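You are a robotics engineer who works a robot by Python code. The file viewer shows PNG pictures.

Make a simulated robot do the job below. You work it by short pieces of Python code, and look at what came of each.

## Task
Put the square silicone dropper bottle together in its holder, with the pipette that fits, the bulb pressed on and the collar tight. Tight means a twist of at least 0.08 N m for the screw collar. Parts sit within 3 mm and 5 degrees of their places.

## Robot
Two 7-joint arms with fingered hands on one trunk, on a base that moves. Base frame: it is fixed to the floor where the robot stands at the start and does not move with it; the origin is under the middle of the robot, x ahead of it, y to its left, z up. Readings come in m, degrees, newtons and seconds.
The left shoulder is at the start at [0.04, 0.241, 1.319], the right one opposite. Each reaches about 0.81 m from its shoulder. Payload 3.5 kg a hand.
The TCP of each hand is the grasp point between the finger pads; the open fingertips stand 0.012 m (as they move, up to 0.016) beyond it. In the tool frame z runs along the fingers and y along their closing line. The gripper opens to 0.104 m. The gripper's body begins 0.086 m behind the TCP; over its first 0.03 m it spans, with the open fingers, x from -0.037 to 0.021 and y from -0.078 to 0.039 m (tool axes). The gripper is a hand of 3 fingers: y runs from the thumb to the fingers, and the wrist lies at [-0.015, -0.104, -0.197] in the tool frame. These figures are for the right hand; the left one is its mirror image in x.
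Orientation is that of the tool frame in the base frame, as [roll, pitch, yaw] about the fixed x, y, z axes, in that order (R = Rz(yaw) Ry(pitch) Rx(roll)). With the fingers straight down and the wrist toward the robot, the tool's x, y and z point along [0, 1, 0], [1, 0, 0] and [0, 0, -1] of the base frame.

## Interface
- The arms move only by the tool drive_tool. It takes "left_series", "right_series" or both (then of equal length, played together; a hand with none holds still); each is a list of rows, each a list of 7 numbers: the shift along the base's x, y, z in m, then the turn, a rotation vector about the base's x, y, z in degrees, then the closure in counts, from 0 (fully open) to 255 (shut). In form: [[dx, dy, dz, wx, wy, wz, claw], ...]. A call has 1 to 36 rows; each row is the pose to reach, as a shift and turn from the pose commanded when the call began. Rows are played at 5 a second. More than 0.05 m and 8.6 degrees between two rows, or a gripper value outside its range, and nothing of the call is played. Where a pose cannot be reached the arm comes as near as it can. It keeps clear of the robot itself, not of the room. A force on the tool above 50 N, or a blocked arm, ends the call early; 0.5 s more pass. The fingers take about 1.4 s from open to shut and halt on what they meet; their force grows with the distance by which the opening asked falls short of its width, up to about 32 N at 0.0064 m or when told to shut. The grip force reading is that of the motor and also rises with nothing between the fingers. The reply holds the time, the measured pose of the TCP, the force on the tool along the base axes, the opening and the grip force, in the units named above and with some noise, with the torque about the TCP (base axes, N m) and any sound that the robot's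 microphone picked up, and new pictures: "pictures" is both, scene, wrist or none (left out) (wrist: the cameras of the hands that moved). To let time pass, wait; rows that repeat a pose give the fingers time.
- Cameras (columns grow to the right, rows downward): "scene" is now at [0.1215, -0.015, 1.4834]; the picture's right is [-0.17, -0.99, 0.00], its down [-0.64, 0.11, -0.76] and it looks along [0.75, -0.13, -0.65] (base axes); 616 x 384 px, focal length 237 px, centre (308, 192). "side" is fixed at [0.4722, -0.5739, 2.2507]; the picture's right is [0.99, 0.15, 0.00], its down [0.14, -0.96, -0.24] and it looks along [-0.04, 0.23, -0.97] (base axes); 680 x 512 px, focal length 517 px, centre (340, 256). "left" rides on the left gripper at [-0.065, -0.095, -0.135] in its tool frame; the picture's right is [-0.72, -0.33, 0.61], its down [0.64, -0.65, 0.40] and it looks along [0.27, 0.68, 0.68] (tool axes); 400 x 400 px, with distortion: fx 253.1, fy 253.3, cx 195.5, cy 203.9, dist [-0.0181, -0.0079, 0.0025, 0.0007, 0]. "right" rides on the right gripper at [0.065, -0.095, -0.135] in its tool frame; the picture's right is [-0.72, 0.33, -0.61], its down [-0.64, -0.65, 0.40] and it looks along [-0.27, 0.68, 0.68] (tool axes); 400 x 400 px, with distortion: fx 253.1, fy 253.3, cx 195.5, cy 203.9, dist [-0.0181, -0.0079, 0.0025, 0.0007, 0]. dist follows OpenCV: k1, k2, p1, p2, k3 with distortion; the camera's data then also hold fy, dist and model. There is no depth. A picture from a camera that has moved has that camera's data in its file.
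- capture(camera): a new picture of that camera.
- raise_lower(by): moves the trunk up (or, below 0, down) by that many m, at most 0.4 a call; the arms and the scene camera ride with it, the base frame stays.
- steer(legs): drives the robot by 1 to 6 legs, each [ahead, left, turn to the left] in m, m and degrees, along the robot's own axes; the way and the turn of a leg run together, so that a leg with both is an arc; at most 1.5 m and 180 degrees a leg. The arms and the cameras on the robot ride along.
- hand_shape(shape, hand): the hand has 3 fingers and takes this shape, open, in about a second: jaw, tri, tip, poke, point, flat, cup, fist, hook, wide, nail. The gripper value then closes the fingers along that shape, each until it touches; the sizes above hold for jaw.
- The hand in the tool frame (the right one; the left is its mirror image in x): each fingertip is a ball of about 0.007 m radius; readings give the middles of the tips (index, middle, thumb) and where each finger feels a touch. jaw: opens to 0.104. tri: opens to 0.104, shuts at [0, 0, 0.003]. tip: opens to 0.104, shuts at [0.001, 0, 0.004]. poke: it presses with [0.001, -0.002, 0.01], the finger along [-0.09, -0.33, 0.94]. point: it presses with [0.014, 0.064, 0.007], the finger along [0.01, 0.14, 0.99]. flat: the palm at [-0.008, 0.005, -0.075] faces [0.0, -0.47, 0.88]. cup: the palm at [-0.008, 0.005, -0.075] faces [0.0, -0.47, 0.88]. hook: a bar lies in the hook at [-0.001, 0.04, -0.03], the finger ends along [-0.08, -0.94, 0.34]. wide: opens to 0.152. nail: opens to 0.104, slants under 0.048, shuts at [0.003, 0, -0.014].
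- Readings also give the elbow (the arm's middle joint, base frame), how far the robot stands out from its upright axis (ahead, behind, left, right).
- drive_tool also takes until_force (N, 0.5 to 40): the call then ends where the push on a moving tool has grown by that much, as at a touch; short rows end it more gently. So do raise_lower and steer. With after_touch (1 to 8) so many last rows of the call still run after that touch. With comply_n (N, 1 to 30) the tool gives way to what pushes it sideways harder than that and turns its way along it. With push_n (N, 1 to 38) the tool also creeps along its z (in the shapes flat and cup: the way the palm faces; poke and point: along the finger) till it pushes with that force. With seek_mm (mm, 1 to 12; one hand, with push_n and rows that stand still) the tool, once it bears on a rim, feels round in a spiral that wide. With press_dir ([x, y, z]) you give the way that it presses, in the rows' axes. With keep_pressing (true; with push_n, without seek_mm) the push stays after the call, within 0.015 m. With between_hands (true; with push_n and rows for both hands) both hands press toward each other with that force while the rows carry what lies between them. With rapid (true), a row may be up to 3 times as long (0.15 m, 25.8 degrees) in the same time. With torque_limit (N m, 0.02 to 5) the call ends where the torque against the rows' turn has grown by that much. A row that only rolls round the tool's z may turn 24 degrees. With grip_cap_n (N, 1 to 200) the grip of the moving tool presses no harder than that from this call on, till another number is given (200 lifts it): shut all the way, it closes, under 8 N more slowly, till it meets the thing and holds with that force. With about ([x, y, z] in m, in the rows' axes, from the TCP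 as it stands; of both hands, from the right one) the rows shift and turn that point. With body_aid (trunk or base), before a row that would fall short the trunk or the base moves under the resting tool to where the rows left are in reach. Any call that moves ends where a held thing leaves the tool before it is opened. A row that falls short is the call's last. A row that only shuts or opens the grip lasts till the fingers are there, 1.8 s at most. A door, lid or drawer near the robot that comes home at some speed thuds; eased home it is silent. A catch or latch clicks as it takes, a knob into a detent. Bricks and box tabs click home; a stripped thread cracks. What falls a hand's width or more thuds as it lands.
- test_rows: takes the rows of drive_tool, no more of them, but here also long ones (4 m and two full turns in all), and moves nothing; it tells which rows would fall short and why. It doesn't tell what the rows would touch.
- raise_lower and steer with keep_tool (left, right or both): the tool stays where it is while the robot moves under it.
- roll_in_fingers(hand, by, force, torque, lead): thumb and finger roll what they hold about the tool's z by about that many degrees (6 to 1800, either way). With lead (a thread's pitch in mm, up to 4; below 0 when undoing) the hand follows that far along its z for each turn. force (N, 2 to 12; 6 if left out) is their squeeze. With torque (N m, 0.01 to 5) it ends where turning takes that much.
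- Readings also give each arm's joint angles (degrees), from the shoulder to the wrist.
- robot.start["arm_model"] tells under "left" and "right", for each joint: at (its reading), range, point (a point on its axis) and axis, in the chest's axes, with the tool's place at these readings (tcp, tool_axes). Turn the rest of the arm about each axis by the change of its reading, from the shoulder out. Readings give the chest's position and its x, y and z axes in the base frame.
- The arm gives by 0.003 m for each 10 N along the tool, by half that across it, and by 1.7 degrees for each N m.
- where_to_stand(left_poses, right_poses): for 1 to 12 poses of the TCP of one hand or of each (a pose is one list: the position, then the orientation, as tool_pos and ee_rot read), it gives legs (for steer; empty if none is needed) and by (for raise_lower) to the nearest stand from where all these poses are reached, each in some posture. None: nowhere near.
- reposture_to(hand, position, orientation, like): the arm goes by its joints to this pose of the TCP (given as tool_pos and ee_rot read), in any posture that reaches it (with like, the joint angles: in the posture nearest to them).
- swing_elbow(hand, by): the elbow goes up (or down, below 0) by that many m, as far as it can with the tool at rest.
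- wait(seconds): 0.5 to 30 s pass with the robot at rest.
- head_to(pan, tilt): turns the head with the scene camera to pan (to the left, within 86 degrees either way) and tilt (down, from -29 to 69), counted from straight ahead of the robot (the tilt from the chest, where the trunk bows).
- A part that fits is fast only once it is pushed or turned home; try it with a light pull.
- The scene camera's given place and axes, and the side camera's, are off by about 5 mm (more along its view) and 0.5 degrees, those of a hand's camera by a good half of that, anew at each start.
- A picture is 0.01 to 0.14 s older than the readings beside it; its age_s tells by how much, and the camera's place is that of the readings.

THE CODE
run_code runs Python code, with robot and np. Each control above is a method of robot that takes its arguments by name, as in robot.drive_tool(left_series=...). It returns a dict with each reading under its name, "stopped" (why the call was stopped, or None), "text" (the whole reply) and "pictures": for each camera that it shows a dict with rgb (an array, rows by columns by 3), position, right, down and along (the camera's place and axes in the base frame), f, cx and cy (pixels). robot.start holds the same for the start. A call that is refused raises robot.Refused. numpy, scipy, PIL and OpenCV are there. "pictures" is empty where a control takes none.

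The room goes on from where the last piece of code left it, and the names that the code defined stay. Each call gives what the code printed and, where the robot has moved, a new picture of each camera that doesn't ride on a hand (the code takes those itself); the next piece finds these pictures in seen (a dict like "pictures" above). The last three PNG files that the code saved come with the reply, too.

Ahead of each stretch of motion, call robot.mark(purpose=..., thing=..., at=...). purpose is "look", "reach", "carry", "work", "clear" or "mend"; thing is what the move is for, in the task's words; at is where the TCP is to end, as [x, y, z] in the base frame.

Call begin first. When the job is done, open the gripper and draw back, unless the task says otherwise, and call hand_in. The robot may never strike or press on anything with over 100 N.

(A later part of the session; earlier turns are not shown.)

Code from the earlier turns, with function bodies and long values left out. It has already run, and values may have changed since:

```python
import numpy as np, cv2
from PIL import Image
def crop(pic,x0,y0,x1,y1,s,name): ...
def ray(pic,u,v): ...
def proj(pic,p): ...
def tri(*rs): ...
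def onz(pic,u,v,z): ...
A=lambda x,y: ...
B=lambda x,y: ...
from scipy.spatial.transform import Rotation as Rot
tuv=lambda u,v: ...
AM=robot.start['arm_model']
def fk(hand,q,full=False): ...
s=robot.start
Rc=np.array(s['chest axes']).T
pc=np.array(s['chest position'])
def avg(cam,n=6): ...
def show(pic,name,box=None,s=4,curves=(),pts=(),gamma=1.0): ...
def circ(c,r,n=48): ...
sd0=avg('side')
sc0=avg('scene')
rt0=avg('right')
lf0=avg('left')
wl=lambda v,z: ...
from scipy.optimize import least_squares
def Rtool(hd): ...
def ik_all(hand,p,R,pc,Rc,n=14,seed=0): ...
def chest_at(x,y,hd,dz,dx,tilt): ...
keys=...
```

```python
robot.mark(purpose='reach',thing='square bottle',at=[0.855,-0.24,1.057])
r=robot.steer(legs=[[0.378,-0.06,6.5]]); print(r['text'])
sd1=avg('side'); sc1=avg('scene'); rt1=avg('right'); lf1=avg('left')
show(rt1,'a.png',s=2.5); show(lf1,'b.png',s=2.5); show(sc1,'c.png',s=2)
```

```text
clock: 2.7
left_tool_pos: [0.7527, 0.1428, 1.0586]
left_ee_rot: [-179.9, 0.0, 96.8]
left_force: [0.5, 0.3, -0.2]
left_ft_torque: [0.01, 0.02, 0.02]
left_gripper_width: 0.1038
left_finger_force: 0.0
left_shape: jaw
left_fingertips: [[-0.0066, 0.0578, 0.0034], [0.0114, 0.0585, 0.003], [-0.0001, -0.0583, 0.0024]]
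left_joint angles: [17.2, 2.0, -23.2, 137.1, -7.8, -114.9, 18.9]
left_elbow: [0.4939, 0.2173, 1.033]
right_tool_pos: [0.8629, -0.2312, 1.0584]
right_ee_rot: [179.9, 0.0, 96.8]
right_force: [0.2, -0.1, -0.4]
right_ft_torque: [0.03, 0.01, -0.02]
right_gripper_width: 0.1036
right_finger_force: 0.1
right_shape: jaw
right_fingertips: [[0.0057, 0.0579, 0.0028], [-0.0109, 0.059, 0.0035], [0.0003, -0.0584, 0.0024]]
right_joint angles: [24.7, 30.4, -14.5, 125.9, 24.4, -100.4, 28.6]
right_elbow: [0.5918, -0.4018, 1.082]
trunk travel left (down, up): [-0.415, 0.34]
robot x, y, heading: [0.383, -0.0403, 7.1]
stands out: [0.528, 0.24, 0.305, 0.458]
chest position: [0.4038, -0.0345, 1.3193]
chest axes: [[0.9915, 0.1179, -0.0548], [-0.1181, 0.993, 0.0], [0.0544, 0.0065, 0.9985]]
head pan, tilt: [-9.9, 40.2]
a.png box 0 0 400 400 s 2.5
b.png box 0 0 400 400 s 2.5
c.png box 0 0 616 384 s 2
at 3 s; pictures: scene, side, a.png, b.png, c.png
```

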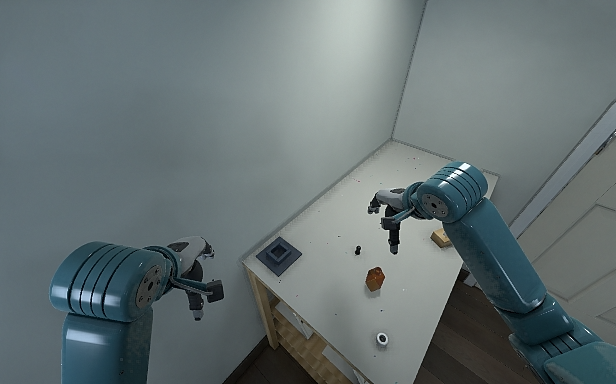

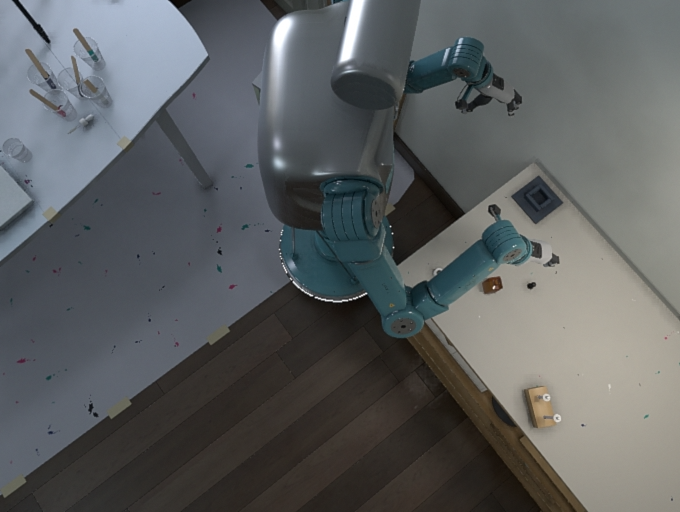

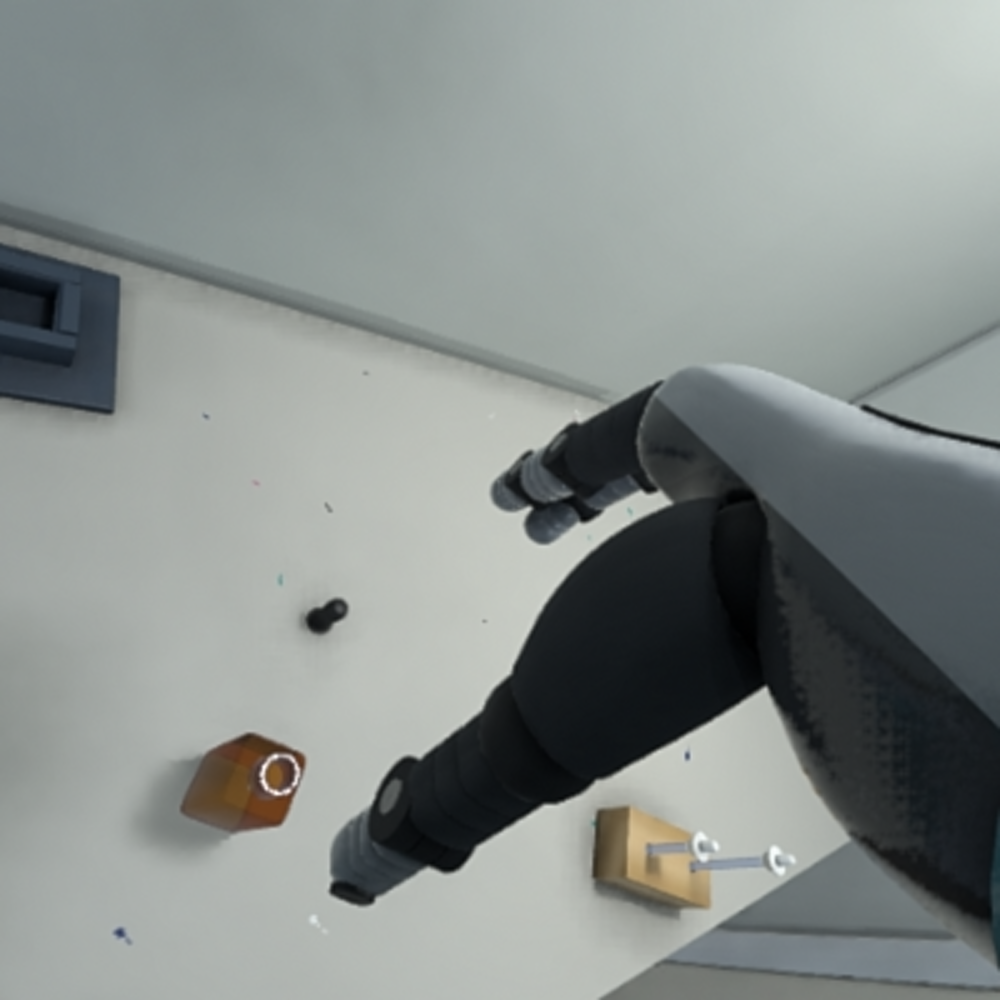

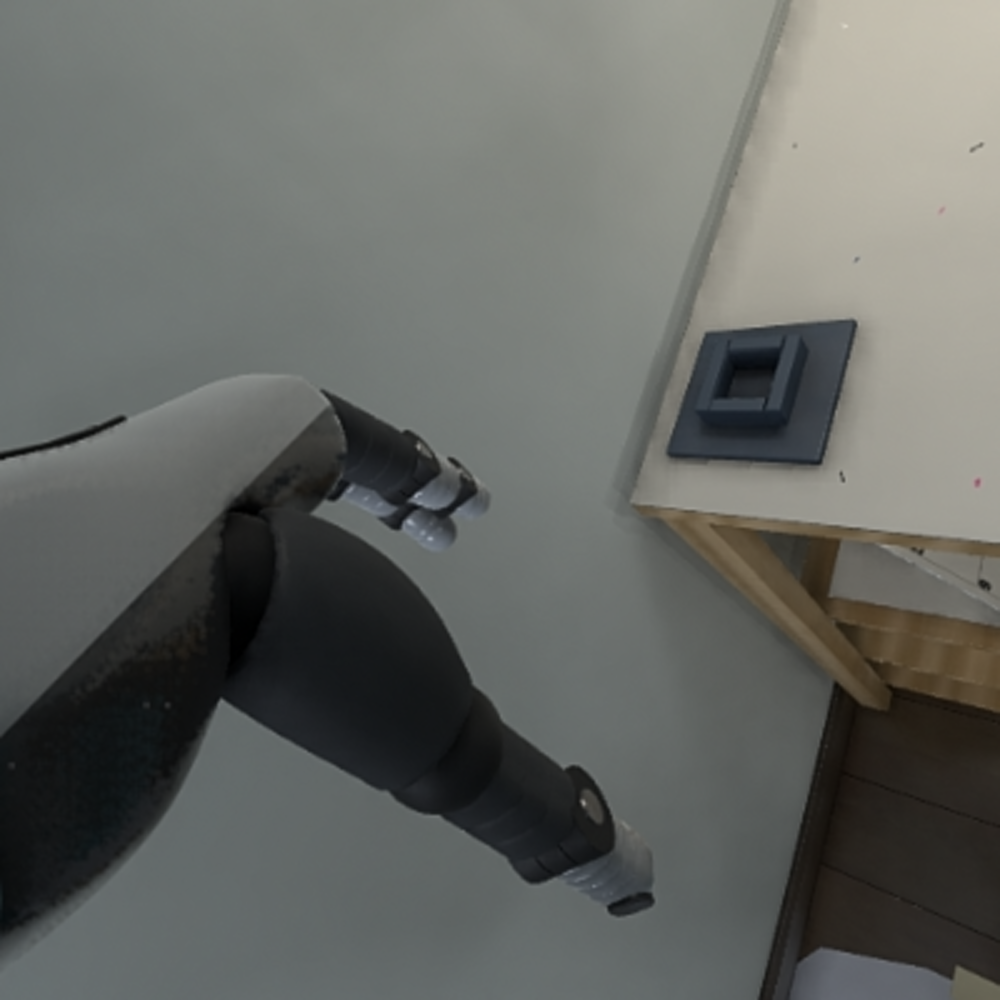

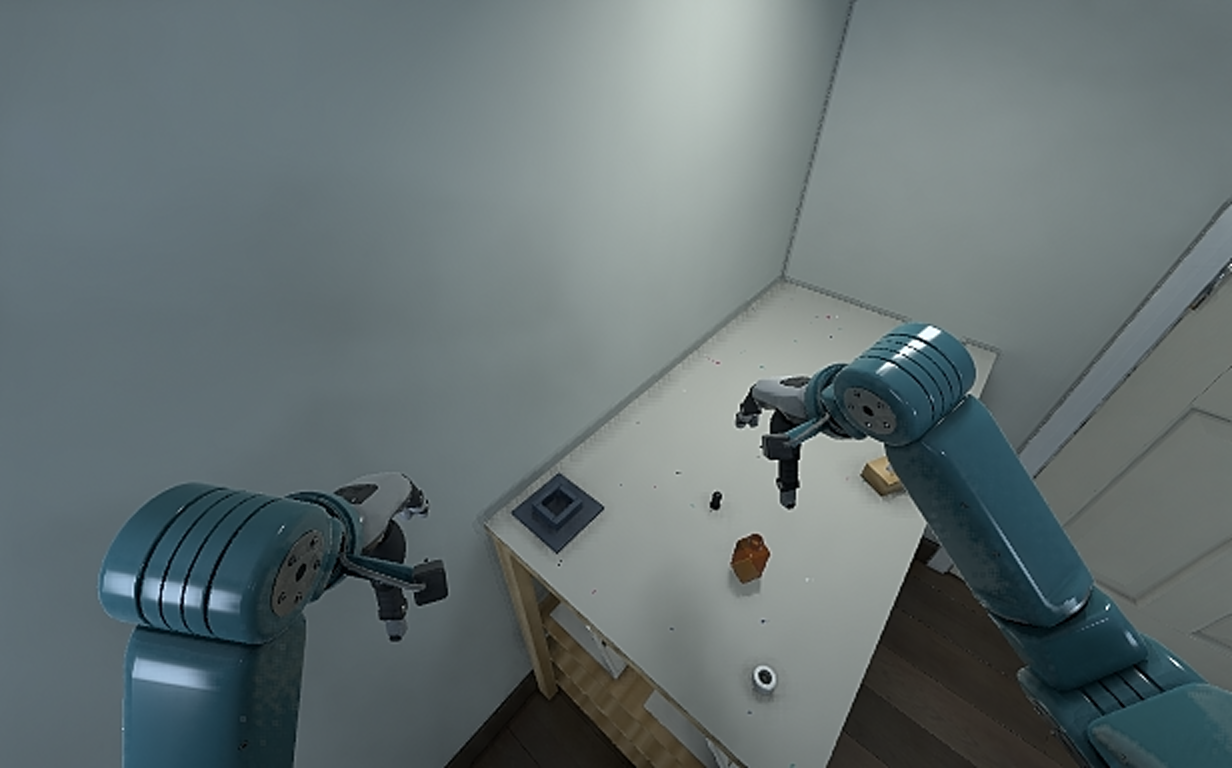

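```python
show(rt1,'a.png',(60,225,150,345),9,gamma=0.7); show(lf1,'b.png',(255,115,355,200),11,gamma=0.6); show(rt1,'c.png',(228,310,328,375),12)
```

```text
a.png box 60 225 150 345 s 9
b.png box 255 115 355 200 s 11
c.png box 228 310 328 375 s 12
at 3 s; pictures: a.png, b.png, c.png
```

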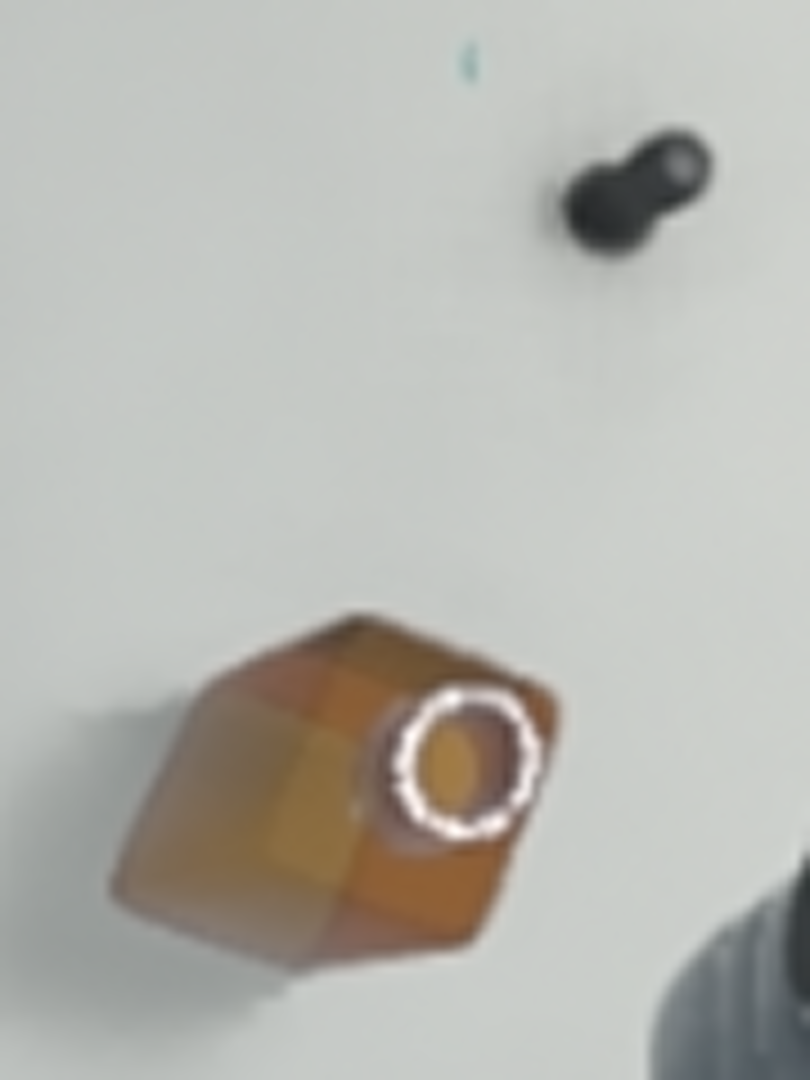

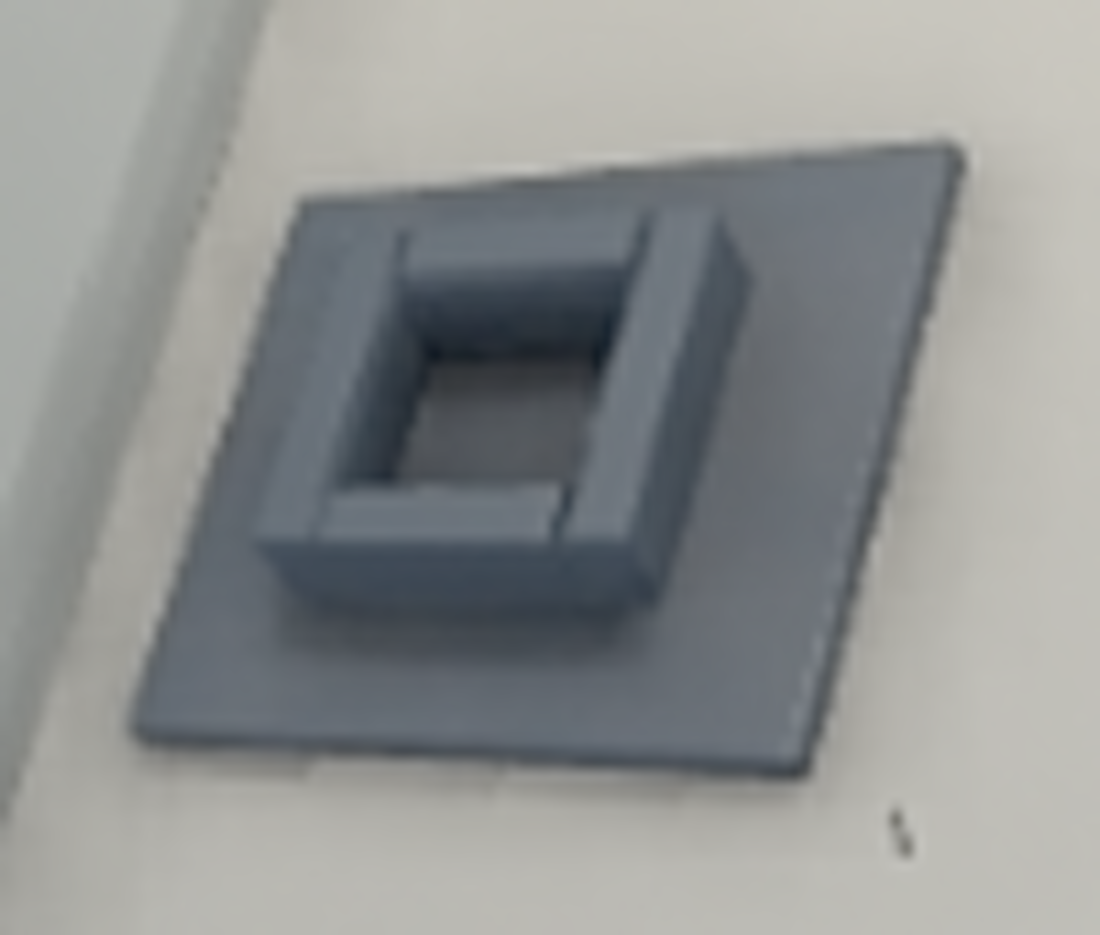

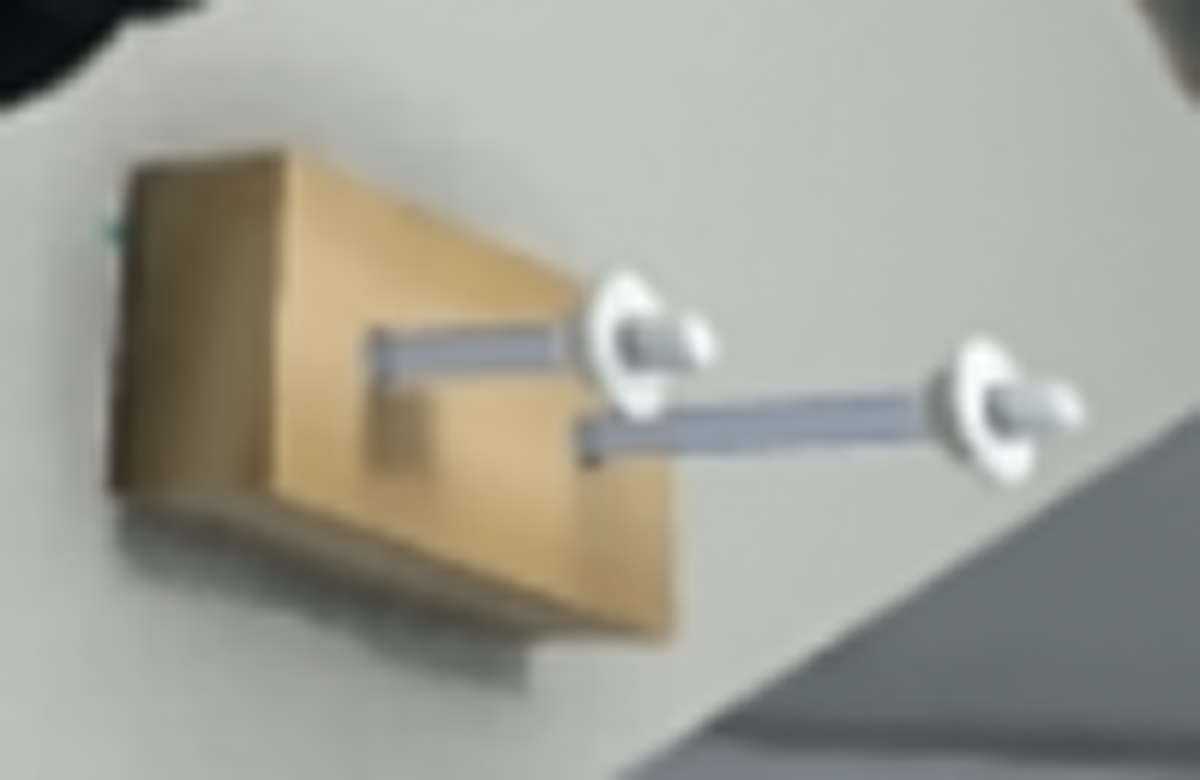

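```python
show(rt0,'a.png',(135,110,225,200),12,gamma=0.7); show(rt0,'b.png',(88,18,153,83),16,gamma=0.6); show(rt1,'c.png',(0,90,60,175),12,gamma=0.6)
```

```text
a.png box 135 110 225 200 s 12
b.png box 88 18 153 83 s 16
c.png box 0 90 60 175 s 12
at 3 s; pictures: a.png, b.png, c.png
```

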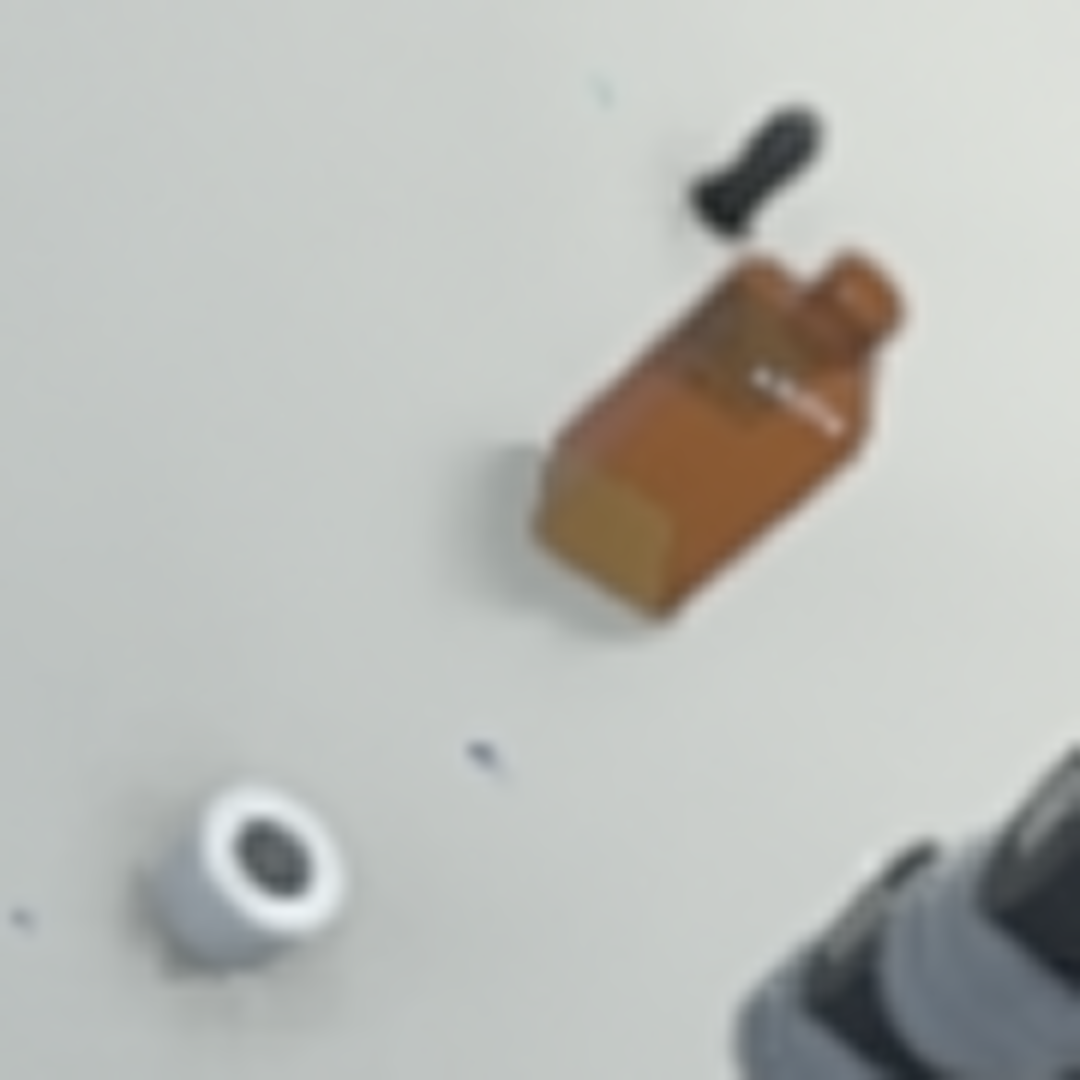

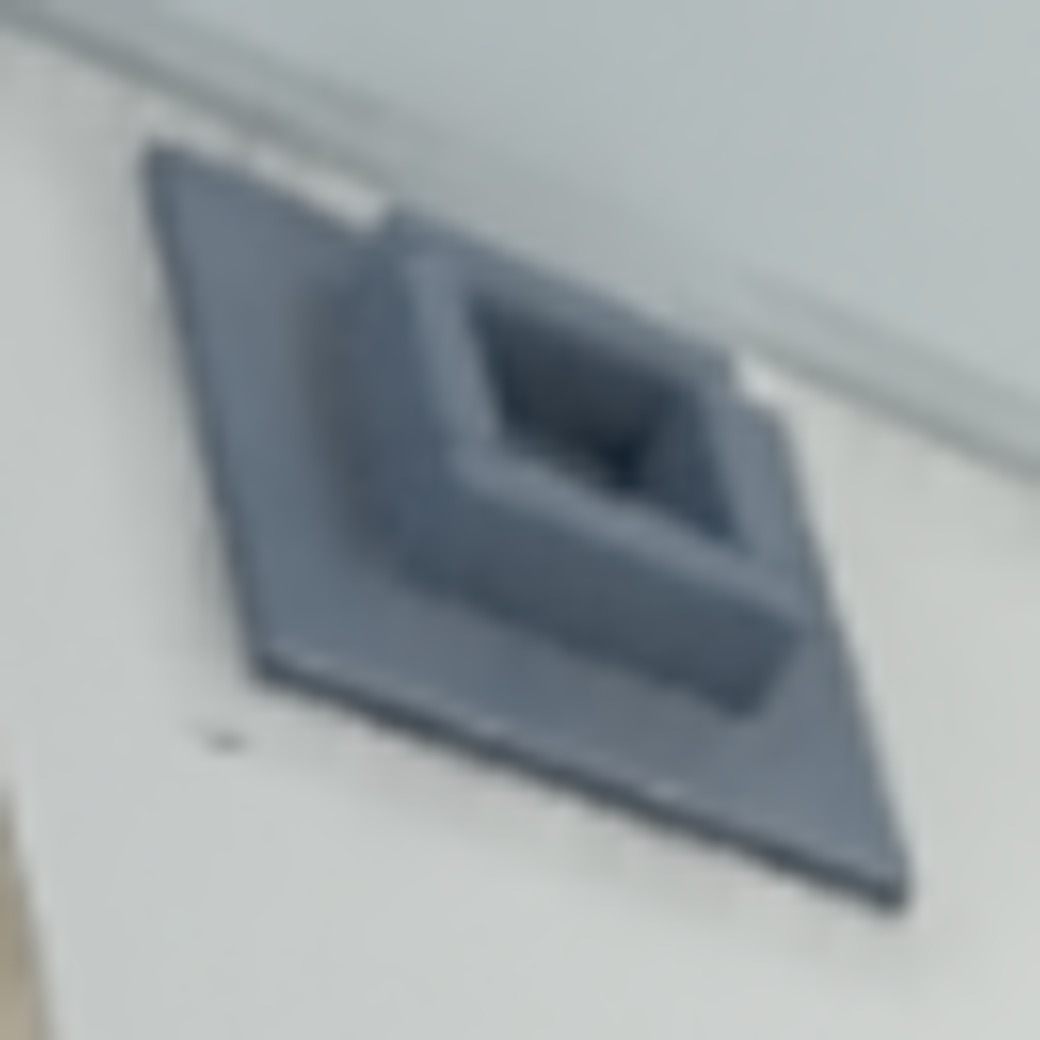

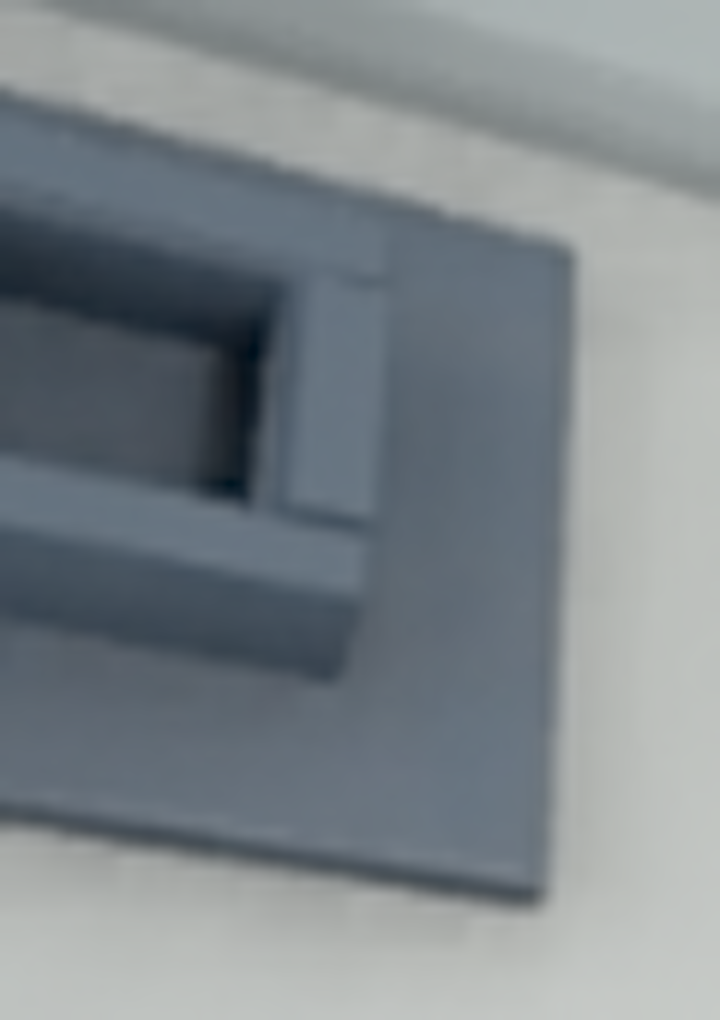

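```python
def avg(cam,n=6):
    ims=[];ps=[]
    for i in range(n):
        p=robot.capture(camera=cam)['pictures'][cam]; ims.append(p['rgb'].astype(float)); ps.append(p)
    p=dict(p); p['rgb']=np.clip(np.mean(ims,0)+.5,0,255).astype(np.uint8); p['f32']=np.mean(ims,0); p['cam']=cam
    p['pstd']=np.std([q['position'] for q in ps],0)
    for k in ['position','right','down','along']: p[k]=np.mean([q[k] for q in ps],0)
    return p
t=avg('right'); print(t['pstd'],t['position'],rt1['position'],t['along'],rt1['along'])
print(robot.capture(camera='right')['text'])
for p,c in [(sd0,'side'),(sd1,'side'),(sc0,'scene'),(sc1,'scene'),(rt0,'right'),(rt1,'right'),(lf0,'left'),(lf1,'left')]: p['cam']=c
sp=[(504,189),(434,245),(342,370),(686,349),(669,424),(705,490),(606,493),(889,436),(330,541),(194,455),(114,490),(398,666),(737,710),(1014,600),(638,904),(794,899),(918,946),(811,1101),(988,825),(1113,890),(1144,752),(1066,1066),(1039,938)]
SP=np.array([onz(sd0,*B(*s_),0.815) for s_ in sp])
def blob(pic,uv,rad=4,w=3):
    im=pic['f32'].astype(np.float32)
    if 'dif' not in pic:
        bg=cv2.medianBlur(pic['rgb'],11).astype(np.float32)
        pic['dif']=np.linalg.norm(im-bg,axis=2); pic['bg']=bg
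    d=pic['dif']; H,W=d.shape
    u,v=int(round(uv[0])),int(round(uv[1]))
    if not(rad+w+2<=u<W-rad-w-2 and rad+w+2<=v<H-rad-w-2): return None
    bgp=pic['bg'][v-rad-w:v+rad+w+1,u-rad-w:u+rad+w+1].mean(2)
    if bgp.min()<0.8*bgp.max() or bgp.mean()<90: return None
    g=cv2.GaussianBlur(d,(0,0),0.7)[v-rad:v+rad+1,u-rad:u+rad+1]
    j,i=np.unravel_index(g.argmax(),g.shape)
    if g.max()<7: return None
    u+=i-rad; v+=j-rad
    pa=d[v-w:v+w+1,u-w:u+w+1]; wt=np.maximum(pa-max(4,0.25*pa.max()),0)
    yy,xx=np.mgrid[-w:w+1,-w:w+1]
    return np.array([u+(wt*xx).sum()/wt.sum(),v+(wt*yy).sum()/wt.sum()]),g.max()
views={'sd0':sd0,'sc0':sc0,'sc1':sc1,'rt0':rt0,'rt1':rt1,'lf0':lf0,'lf1':lf1}
for n_,p in views.items():
    o=[]
    for i,X in enumerate(SP):
        if (X-p['position'])@p['along']<0.05: continue
        uv=proj(p,X); b=blob(p,uv,rad=5 if n_[:2] in('rt','lf') else 3)
        if b is not None: o.append((i,np.round(b[0]-uv,1).tolist(),int(b[1])))
    print(n_,o)
```

```text
[0. 0. 0.] [ 0.7609 -0.1795  1.1925] [ 0.7609 -0.1795  1.1925] [ 0.7102 -0.1869 -0.6787] [ 0.7102 -0.1869 -0.6787]
taken
sd0 [(0, [-0.1, 0.1], 34), (1, [-0.1, 0.1], 16), (2, [0.1, -0.1], 24), (3, [-0.1, 0.1], 25), (4, [0.0, -0.2], 12), (5, [-0.0, -0.0], 53), (6, [0.1, 0.1], 19), (7, [-0.1, -0.1], 21), (8, [-0.1, -0.3], 46), (9, [-0.1, -0.0], 15), (10, [-0.1, 0.2], 22), (11, [-0.2, 0.1], 28), (12, [-0.3, 0.1], 28), (13, [-0.1, -0.0], 13), (14, [-0.1, 0.1], 18), (15, [-0.3, -0.1], 30), (16, [-0.0, -0.2], 57), (17, [-0.1, -0.1], 120), (18, [-0.2, 0.2], 28), (19, [0.3, -0.3], 54), (20, [-0.1, -0.1], 60), (21, [-0.3, -0.0], 99), (22, [-0.1, 0.0], 35)]
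sc0 [(1, [-2.5, -1.6], 15), (2, [-2.7, -1.4], 23), (3, [-2.3, -2.2], 13), (4, [-2.2, -2.1], 10), (5, [-2.6, -1.7], 19), (6, [5.7, -4.0], 66), (8, [-2.2, -2.1], 53), (9, [-1.0, -3.0], 18), (11, [-1.8, -1.9], 23), (12, [-2.2, -2.2], 16), (13, [-2.7, -2.8], 10), (15, [-1.7, -2.2], 24), (16, [-1.6, -2.7], 28), (19, [-2.1, -2.3], 11), (20, [-2.3, -2.4], 17), (21, [-1.8, -2.1], 38), (22, [-1.8, -2.8], 15)]
sc1 [(0, [-2.5, -2.2], 73), (1, [-2.7, -2.6], 33), (2, [-3.2, -3.2], 36), (3, [-2.8, -2.3], 31), (4, [-2.7, -2.7], 32), (5, [-2.9, -2.7], 82), (6, [-2.7, -2.9], 20), (7, [-2.7, -2.6], 25), (8, [-3.2, -3.3], 91), (9, [-3.0, -2.7], 45), (11, [-3.0, -3.0], 33), (13, [-2.1, -2.5], 13), (19, [-2.8, -2.8], 42), (20, [-2.8, -2.8], 60)]
rt0 [(1, [-0.4, 1.1], 20), (2, [-1.0, -0.2], 28), (3, [-1.1, 0.9], 11), (4, [-1.2, 0.6], 9), (5, [-1.5, 0.5], 26), (6, [-1.3, 0.9], 14), (7, [5.5, -6.6], 18), (8, [-2.0, -0.2], 63), (9, [-1.7, -0.1], 31), (10, [-1.6, -1.1], 32), (12, [-2.2, 0.4], 15), (19, [-1.9, -0.1], 14), (20, [-1.4, 0.4], 15), (22, [-1.6, 0.3], 17)]
rt1 [(3, [2.9, -0.2], 55), (4, [1.1, -1.5], 25), (5, [1.1, -1.0], 60), (6, [1.8, -2.5], 43), (7, [0.0, 0.1], 34), (11, [3.5, -5.3], 20), (12, [-1.2, -2.2], 36), (13, [-0.9, -0.1], 11), (17, [-3.4, -3.3], 110)]
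lf0 [(1, [-1.0, 5.8], 10), (3, [-1.4, 5.6], 14), (5, [-1.6, 6.3], 15), (7, [-1.2, 5.6], 12)]
lf1 [(3, [-3.9, 4.8], 43), (4, [-5.9, 6.4], 10), (7, [-3.4, 5.7], 22)]
at 3 s; pictures: none, as the robot has not moved
```

```python
def Z(box,s):  # zoom coords -> pixel
    return lambda x,y:np.array([box[0]+(x+.5)/s-.5,box[1]+(y+.5)/s-.5])
def corr(pic,mnt,dv=None):
    q=dict(pic); Rm=np.stack([pic['right'],pic['down'],pic['along']],1)
    u_,_,vt=np.linalg.svd(Rm); Rm=u_@vt
    pos=pic['position']+Rm@mnt[:3]; Rm=Rm@Rot.from_rotvec(mnt[3:]).as_matrix()
    if dv is not None:
        pos=pos+dv[:3]; Rm=Rot.from_rotvec(dv[3:]).as_matrix()@Rm
    q['position']=pos; q['right'],q['down'],q['along']=Rm.T; return q
CAMS=['side','scene','right','left']
MNT={c:np.zeros(6) for c in CAMS}; DV={}
PTS={f's{i}':SP[i].copy() for i in range(len(SP))}
OBS={}  # (view,pt)->(uv,sigma)
ZT=0.815
def cv_(n): return corr(views[n],MNT[views[n]['cam']],DV.get(n))
def auto_obs(n,rad=3,off=(0,0),thr=12):
    p=cv_(n); c=0
    for k,X in PTS.items():
        if not k.startswith('s') or not k[1:].isdigit(): continue
        OBS.pop((n,k),None)
        if (X-p['position'])@p['along']<0.05: continue
        q=X-p['position']
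        if np.hypot(q@p['right'],q@p['down'])/(q@p['along'])>1.6: continue
        uv=proj(p,X)+np.array(off); dist=np.linalg.norm(q)
        w=int(np.clip(round(0.009*p['f']/dist),2,9))
        b=blob(views[n],uv,rad=rad,w=w)
        if b is not None and b[1]>thr and np.linalg.norm(b[0]-uv)<rad+1:
            OBS[(n,k)]=(b[0],0.25+0.03*w); c+=1
    return c
EXTRA=[]
def BA(verbose=True):
    global ZT
    vn=sorted({k[0] for k in OBS}); cnt={}
    for k in OBS: cnt[k[1]]=cnt.get(k[1],0)+1
    isS=lambda k:k.startswith('s') and k[1:].isdigit()
    pn=sorted(k for k in cnt if isS(k) or cnt[k]>1)
    x0=np.r_[np.concatenate([MNT[c] for c in CAMS]),np.concatenate([DV.get(n,np.zeros(6)) for n in vn]),ZT,np.concatenate([PTS[k] for k in pn])]
    byv={n:[k for k in pn if (n,k) in OBS] for n in vn}
    idx={k:i for i,k in enumerate(pn)}; Sm=np.array([isS(k) for k in pn])
    sg={'side':(.005,.5),'scene':(.005,.5),'right':(.003,.3),'left':(.003,.3)}
    def unpack(x):
        m={c:x[6*i:6*i+6] for i,c in enumerate(CAMS)}; o=24
        d={n:x[o+6*i:o+6*i+6] for i,n in enumerate(vn)}; o+=6*len(vn)
        return m,d,x[o],x[o+1:].reshape(-1,3)
    def res(x,det=False):
        m,d,zt,X=unpack(x); r=[]; D={}
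        for n in vn:
            if not byv[n]: continue
            p=corr(views[n],m[views[n]['cam']],d[n])
            e=proj(p,X[[idx[k] for k in byv[n]]])-np.array([OBS[(n,k)][0] for k in byv[n]])
            D[n]=e
            e=e/np.array([OBS[(n,k)][1] for k in byv[n]])[:,None]
            nr=np.linalg.norm(e,axis=1,keepdims=True)+1e-9
            r.append((e*np.sqrt(4*np.log1p(nr**2/4))/nr).ravel())
        for c in CAMS: r+= [m[c][:3]/sg[c][0],m[c][3:]/np.radians(sg[c][1])]
        for n in vn:
            k=0.01 if views[n]['cam']=='side' else 1
            r+=[d[n][:3]/(0.0006*k),d[n][3:]/np.radians(0.08*k)]
        r.append((X[Sm,2]-zt)/0.0001)
        for f in EXTRA: r.append(np.atleast_1d(f(m,d,zt,{k:X[i] for k,i in idx.items()})))
        return D if det else np.concatenate(r)
    s_=least_squares(res,x0,x_scale=0.001,max_nfev=30)
    m,d,zt,X=unpack(s_.x); MNT.update(m); DV.update(d); ZT=zt
    for k,i in idx.items(): PTS[k]=X[i]
    if verbose:
        D=res(s_.x,True)
        try: sdv=np.sqrt(np.diag(np.linalg.inv(s_.jac.T@s_.jac)))
        except Exception: sdv=np.zeros(len(x0))
        for i,c in enumerate(CAMS): print(c,np.round(MNT[c][:3]*1000,1),np.round(np.degrees(MNT[c][3:]),2),'sd',np.round(sdv[6*i:6*i+3]*1000,1))
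        print('zt',round(zt,4),sdv[24+6*len(vn)])
        for n in D: print(n,len(D[n]),'med',np.round(np.median(np.linalg.norm(D[n],axis=1)),2),'bad',[(k,np.round(e,1).tolist()) for k,e in zip(byv[n],D[n]) if np.linalg.norm(e)>1.2],'dv',np.round(DV[n][:3]*1000,1),np.round(np.degrees(DV[n][3:]),2))
for n,off,rad in [('sd0',(0,0),2),('sc0',(-2.2,-2.1),2),('sc1',(-2.8,-2.7),2),('rt0',(-1.4,.3),2),('rt1',(1,-1.5),4),('lf0',(-1.3,5.8),2),('lf1',(-4,5.5),3)]:
    print(n,auto_obs(n,rad,off,thr=9))
BA(False)
for n in views: auto_obs(n,2,thr=9)
BA()
```

```text
sd0 23
sc0 20
sc1 15
rt0 14
rt1 8
lf0 6
lf1 4
side [ 0.3  0.5 -1.8] [-0.09  0.16  0.08] sd [4.1 4.4 3.7]
scene [ 1.3  3.2 10.6] [-0.51  0.37  0.26] sd [2.7 2.6 2.2]
right [-0.8  0.  -2.4] [-0.19  0.05 -0.13] sd [2.1 2.2 2.1]
left [-1.  -1.4 -0.7] [0.28 0.23 0.14] sd [2.3 2.1 2.1]
zt 0.8015 0.002450755213304284
lf0 8 med 0.13 bad [] dv [-0.1 -0.3  0.1] [-0.04  0.02 -0.06]
lf1 5 med 0.17 bad [] dv [ 0.1  0.3 -0. ] [ 0.03 -0.01  0.03]
rt0 14 med 0.21 bad [] dv [-0.  -0.3 -0.1] [-0.05  0.03 -0.01]
rt1 10 med 0.13 bad [] dv [-0.1  0.3  0.1] [ 0.03 -0.02  0.  ]
sc0 20 med 0.28 bad [] dv [ 0.1  0.2 -0.2] [0.05 0.01 0.02]
sc1 15 med 0.19 bad [] dv [ 0.  -0.2  0. ] [-0.05 -0.   -0.03]
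sd0 23 med 0.1 bad [] dv [ 0. -0.  0.] [-0. -0. -0.]
at 3 s; pictures: none, as the robot has not moved
```

```python
za=Z((60,225),9); zb=Z((255,115),11); zc=Z((228,310),12); zd=Z((135,110),12); ze=Z((88,18),16); zf=Z((0,90),12)
R1=cv_('rt1');R0=cv_('rt0');L1=cv_('lf1');L0=cv_('lf0');S0=cv_('sd0');C1=cv_('sc1');C0_=cv_('sc0')
print('neck',tri(ray(R1,*za(468,762)),ray(R0,*zd(866,296)),ray(S0,*B(470,532))))
print('bulb top ball',tri(ray(R1,*za(672,168)),ray(R0,*zd(790,138)),ray(S0,*B(613,537))))
print('bulb base',onz(R1,*za(610,208),ZT+.002),onz(R0,*zd(720,206),ZT+.002))
print('collar top',tri(ray(R0,*zd(274,858)),ray(S0,*B(237,490)),ray(C1,*Z((0,0),2)(765,677))))
print('pipS flange',tri(ray(R1,*zc(636,345)),ray(S0,*B(666,989))))
print('pipL flange',tri(ray(R1,*zc(992,410)),ray(S0,*B(708,1072))))
print('block corner',tri(ray(R1,*zc(288,152)),ray(S0,*B(662,944))),tri(ray(R1,*zc(275,490)),ray(S0,*B(592,957))),tri(ray(R1,*zc(672,638)),ray(S0,*B(632,1110))))
print('holder plate',tri(ray(R1,*zf(545,885)),ray(R0,*ze(910,885)),ray(L1,*zb(953,143))),tri(ray(R1,*zf(577,250)),ray(R0,*ze(782,412)),ray(L1,*zb(303,198))),tri(ray(R0,*ze(262,655)),ray(L1,*zb(803,757))),tri(ray(R0,*ze(152,143)),ray(L1,*zb(132,722))))
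print('holder rim',tri(ray(R1,*zf(366,598)),ray(R0,*ze(812,618)),ray(L1,*zb(716,205))),tri(ray(R0,*ze(455,470)),ray(L1,*zb(636,540))),tri(ray(R0,*ze(395,205)),ray(L1,*zb(254,540))))
for n_,pp in [('bot',[(108,895),(205,685),(295,978)])]:
    for a in pp: print(n_,onz(R1,*za(*a),ZT))
for z in [0.865,0.87,0.875]:
    print(z,[onz(R1,*za(*a),z)[:2] for a in [(360,610),(566,698),(472,947)]])
```

```text
neck (array([ 0.8573, -0.2564,  0.8836]), [0.0006659656367710336, 0.0012669910219000912, 0.0016603289646893945])
bulb top ball (array([ 0.9717, -0.2342,  0.8289]), [0.00031211185751415247, 0.0001422711611995242, 0.00022493548409977814])
bulb base [ 0.9719 -0.2342  0.8035] [ 0.9713 -0.2339  0.8035]
collar top (array([ 0.7089, -0.2371,  0.8186]), [7.3489407501361e-05, 0.00043521138169177754, 0.0004923673373989706])
pipS flange (array([ 1.0024, -0.5367,  0.8859]), [2.2770552575234793e-05, 2.2770552575367255e-05])
pipL flange (array([ 1.0206, -0.5835,  0.9124]), [1.1719767998710147e-05, 1.171976799860233e-05])
block corner (array([ 1.0175, -0.5066,  0.8376]), [0.0005193476621550119, 0.0005193476621556066]) (array([ 0.9716, -0.5219,  0.8379]), [0.00021383410190729652, 0.00021383410190727378]) (array([ 1.0035, -0.6151,  0.8367]), [0.00010048632481629582, 0.00010048632481625617])
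holder plate (array([ 0.9766, -0.0476,  0.8079]), [0.0006414513408816039, 0.0007091476603458169, 0.00040660275684759745]) (array([1.0519, 0.028 , 0.8087]), [0.0005772913866175438, 0.0005248026147078987, 0.0007967559376614208]) (array([0.8985, 0.0269, 0.8082]), [0.0005245796761015897, 0.0005245796761014987]) (array([0.9749, 0.1032, 0.808 ]), [0.0004112936217471119, 0.00041129362174718045])
holder rim (array([ 0.976 , -0.0137,  0.8294]), [0.00052774136548652, 0.0005741459199747821, 0.00048525151762517435]) (array([0.9299, 0.0267, 0.8325]), [0.00016259202844465877, 0.00016259202844453628]) (array([0.9758, 0.0688, 0.8287]), [0.0007685217133042891, 0.000768521713304076])
bot [ 0.8365 -0.2442  0.8015]
bot [ 0.8664 -0.2349  0.8015]
bot [ 0.8436 -0.2746  0.8015]
0.865 [array([ 0.8687, -0.2353]), array([ 0.878 , -0.2664]), array([ 0.8458, -0.276 ])]
0.87 [array([ 0.867 , -0.2344]), array([ 0.8762, -0.2651]), array([ 0.8445, -0.2745])]
0.875 [array([ 0.8653, -0.2336]), array([ 0.8744, -0.2637]), array([ 0.8432, -0.2731])]
at 3 s; pictures: none, as the robot has not moved
```

```python
def sq(c,a,yaw,z):
    t=np.radians(yaw); e1=np.array([np.cos(t),np.sin(t)]); e2=np.array([-e1[1],e1[0]])
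    return np.array([[*(np.array(c[:2])+a/2*(i*e1+j*e2)),z] for i,j in [(1,1),(-1,1),(-1,-1),(1,-1),(1,1)]])
def multi(name,items,H=520):
    ims=[]
    for pic,c,half,curves,gamma in items:
        uv=proj(pic,np.array(c)); s=H/(2*half)
        x0,y0=uv-half
        M=np.array([[s,0,-x0*s],[0,s,-y0*s]])
        im=cv2.warpAffine(pic['f32'].astype(np.float32),M,(H,H),flags=cv2.INTER_CUBIC)
        im=(np.clip(im/255,0,1)**gamma*255).astype(np.uint8).copy()
        cols=[(255,0,0),(0,255,0),(0,160,255),(255,255,0),(255,0,255),(0,255,255)]
        for i,cu in enumerate(curves):
            q=(proj(pic,np.array(cu))-np.array([x0,y0]))*s
            cv2.polylines(im,[np.round(q*16).astype(np.int32)],False,cols[i%6],1,cv2.LINE_AA,4)
        ims.append(im)
    n=len(ims); cols_=min(n,3) if n!=4 else 2
    while len(ims)%cols_: ims.append(np.zeros_like(ims[0]))
    Image.fromarray(np.vstack([np.hstack(ims[i:i+cols_]) for i in range(0,len(ims),cols_)])).save(name)
bc=np.array([0.8556,-0.2549]); byaw=17
def bottle(c,yaw,z0): return [sq(c,.033,yaw,z0),sq(c,.033,yaw,z0+.068),circ([*c[:2],z0+.083],.0095)]
cu=bottle(bc,byaw,ZT)
multi('a.png',[(R1,[*bc,.845],32,cu,.7),(R0,[*bc,.845],22,cu,.7),(L0,[*bc,.845],22,cu,.7),(C1,[*bc,.845],18,cu,.7),(S0,[*bc,.845],16,cu,.7)])
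hc=np.array([0.9755,0.0277]); hyaw=45.7
def holder(c,yaw): return [sq(c,.108,yaw,.808),sq(c,.059,yaw,.830),sq(c,.035,yaw,.808),sq(c,.039,yaw,.830)]
cu=holder(hc,hyaw)
multi('b.png',[(R1,[*hc,.815],50,cu,.6),(R0,[*hc,.815],30,cu,.6),(L1,[*hc,.815],42,cu,.6),(C1,[*hc,.815],26,cu,.6),(S0,[*hc,.815],28,cu,.6),(L0,[*hc,.815],28,cu,.6)])
```

```text
at 3 s; pictures: a.png, b.png
```

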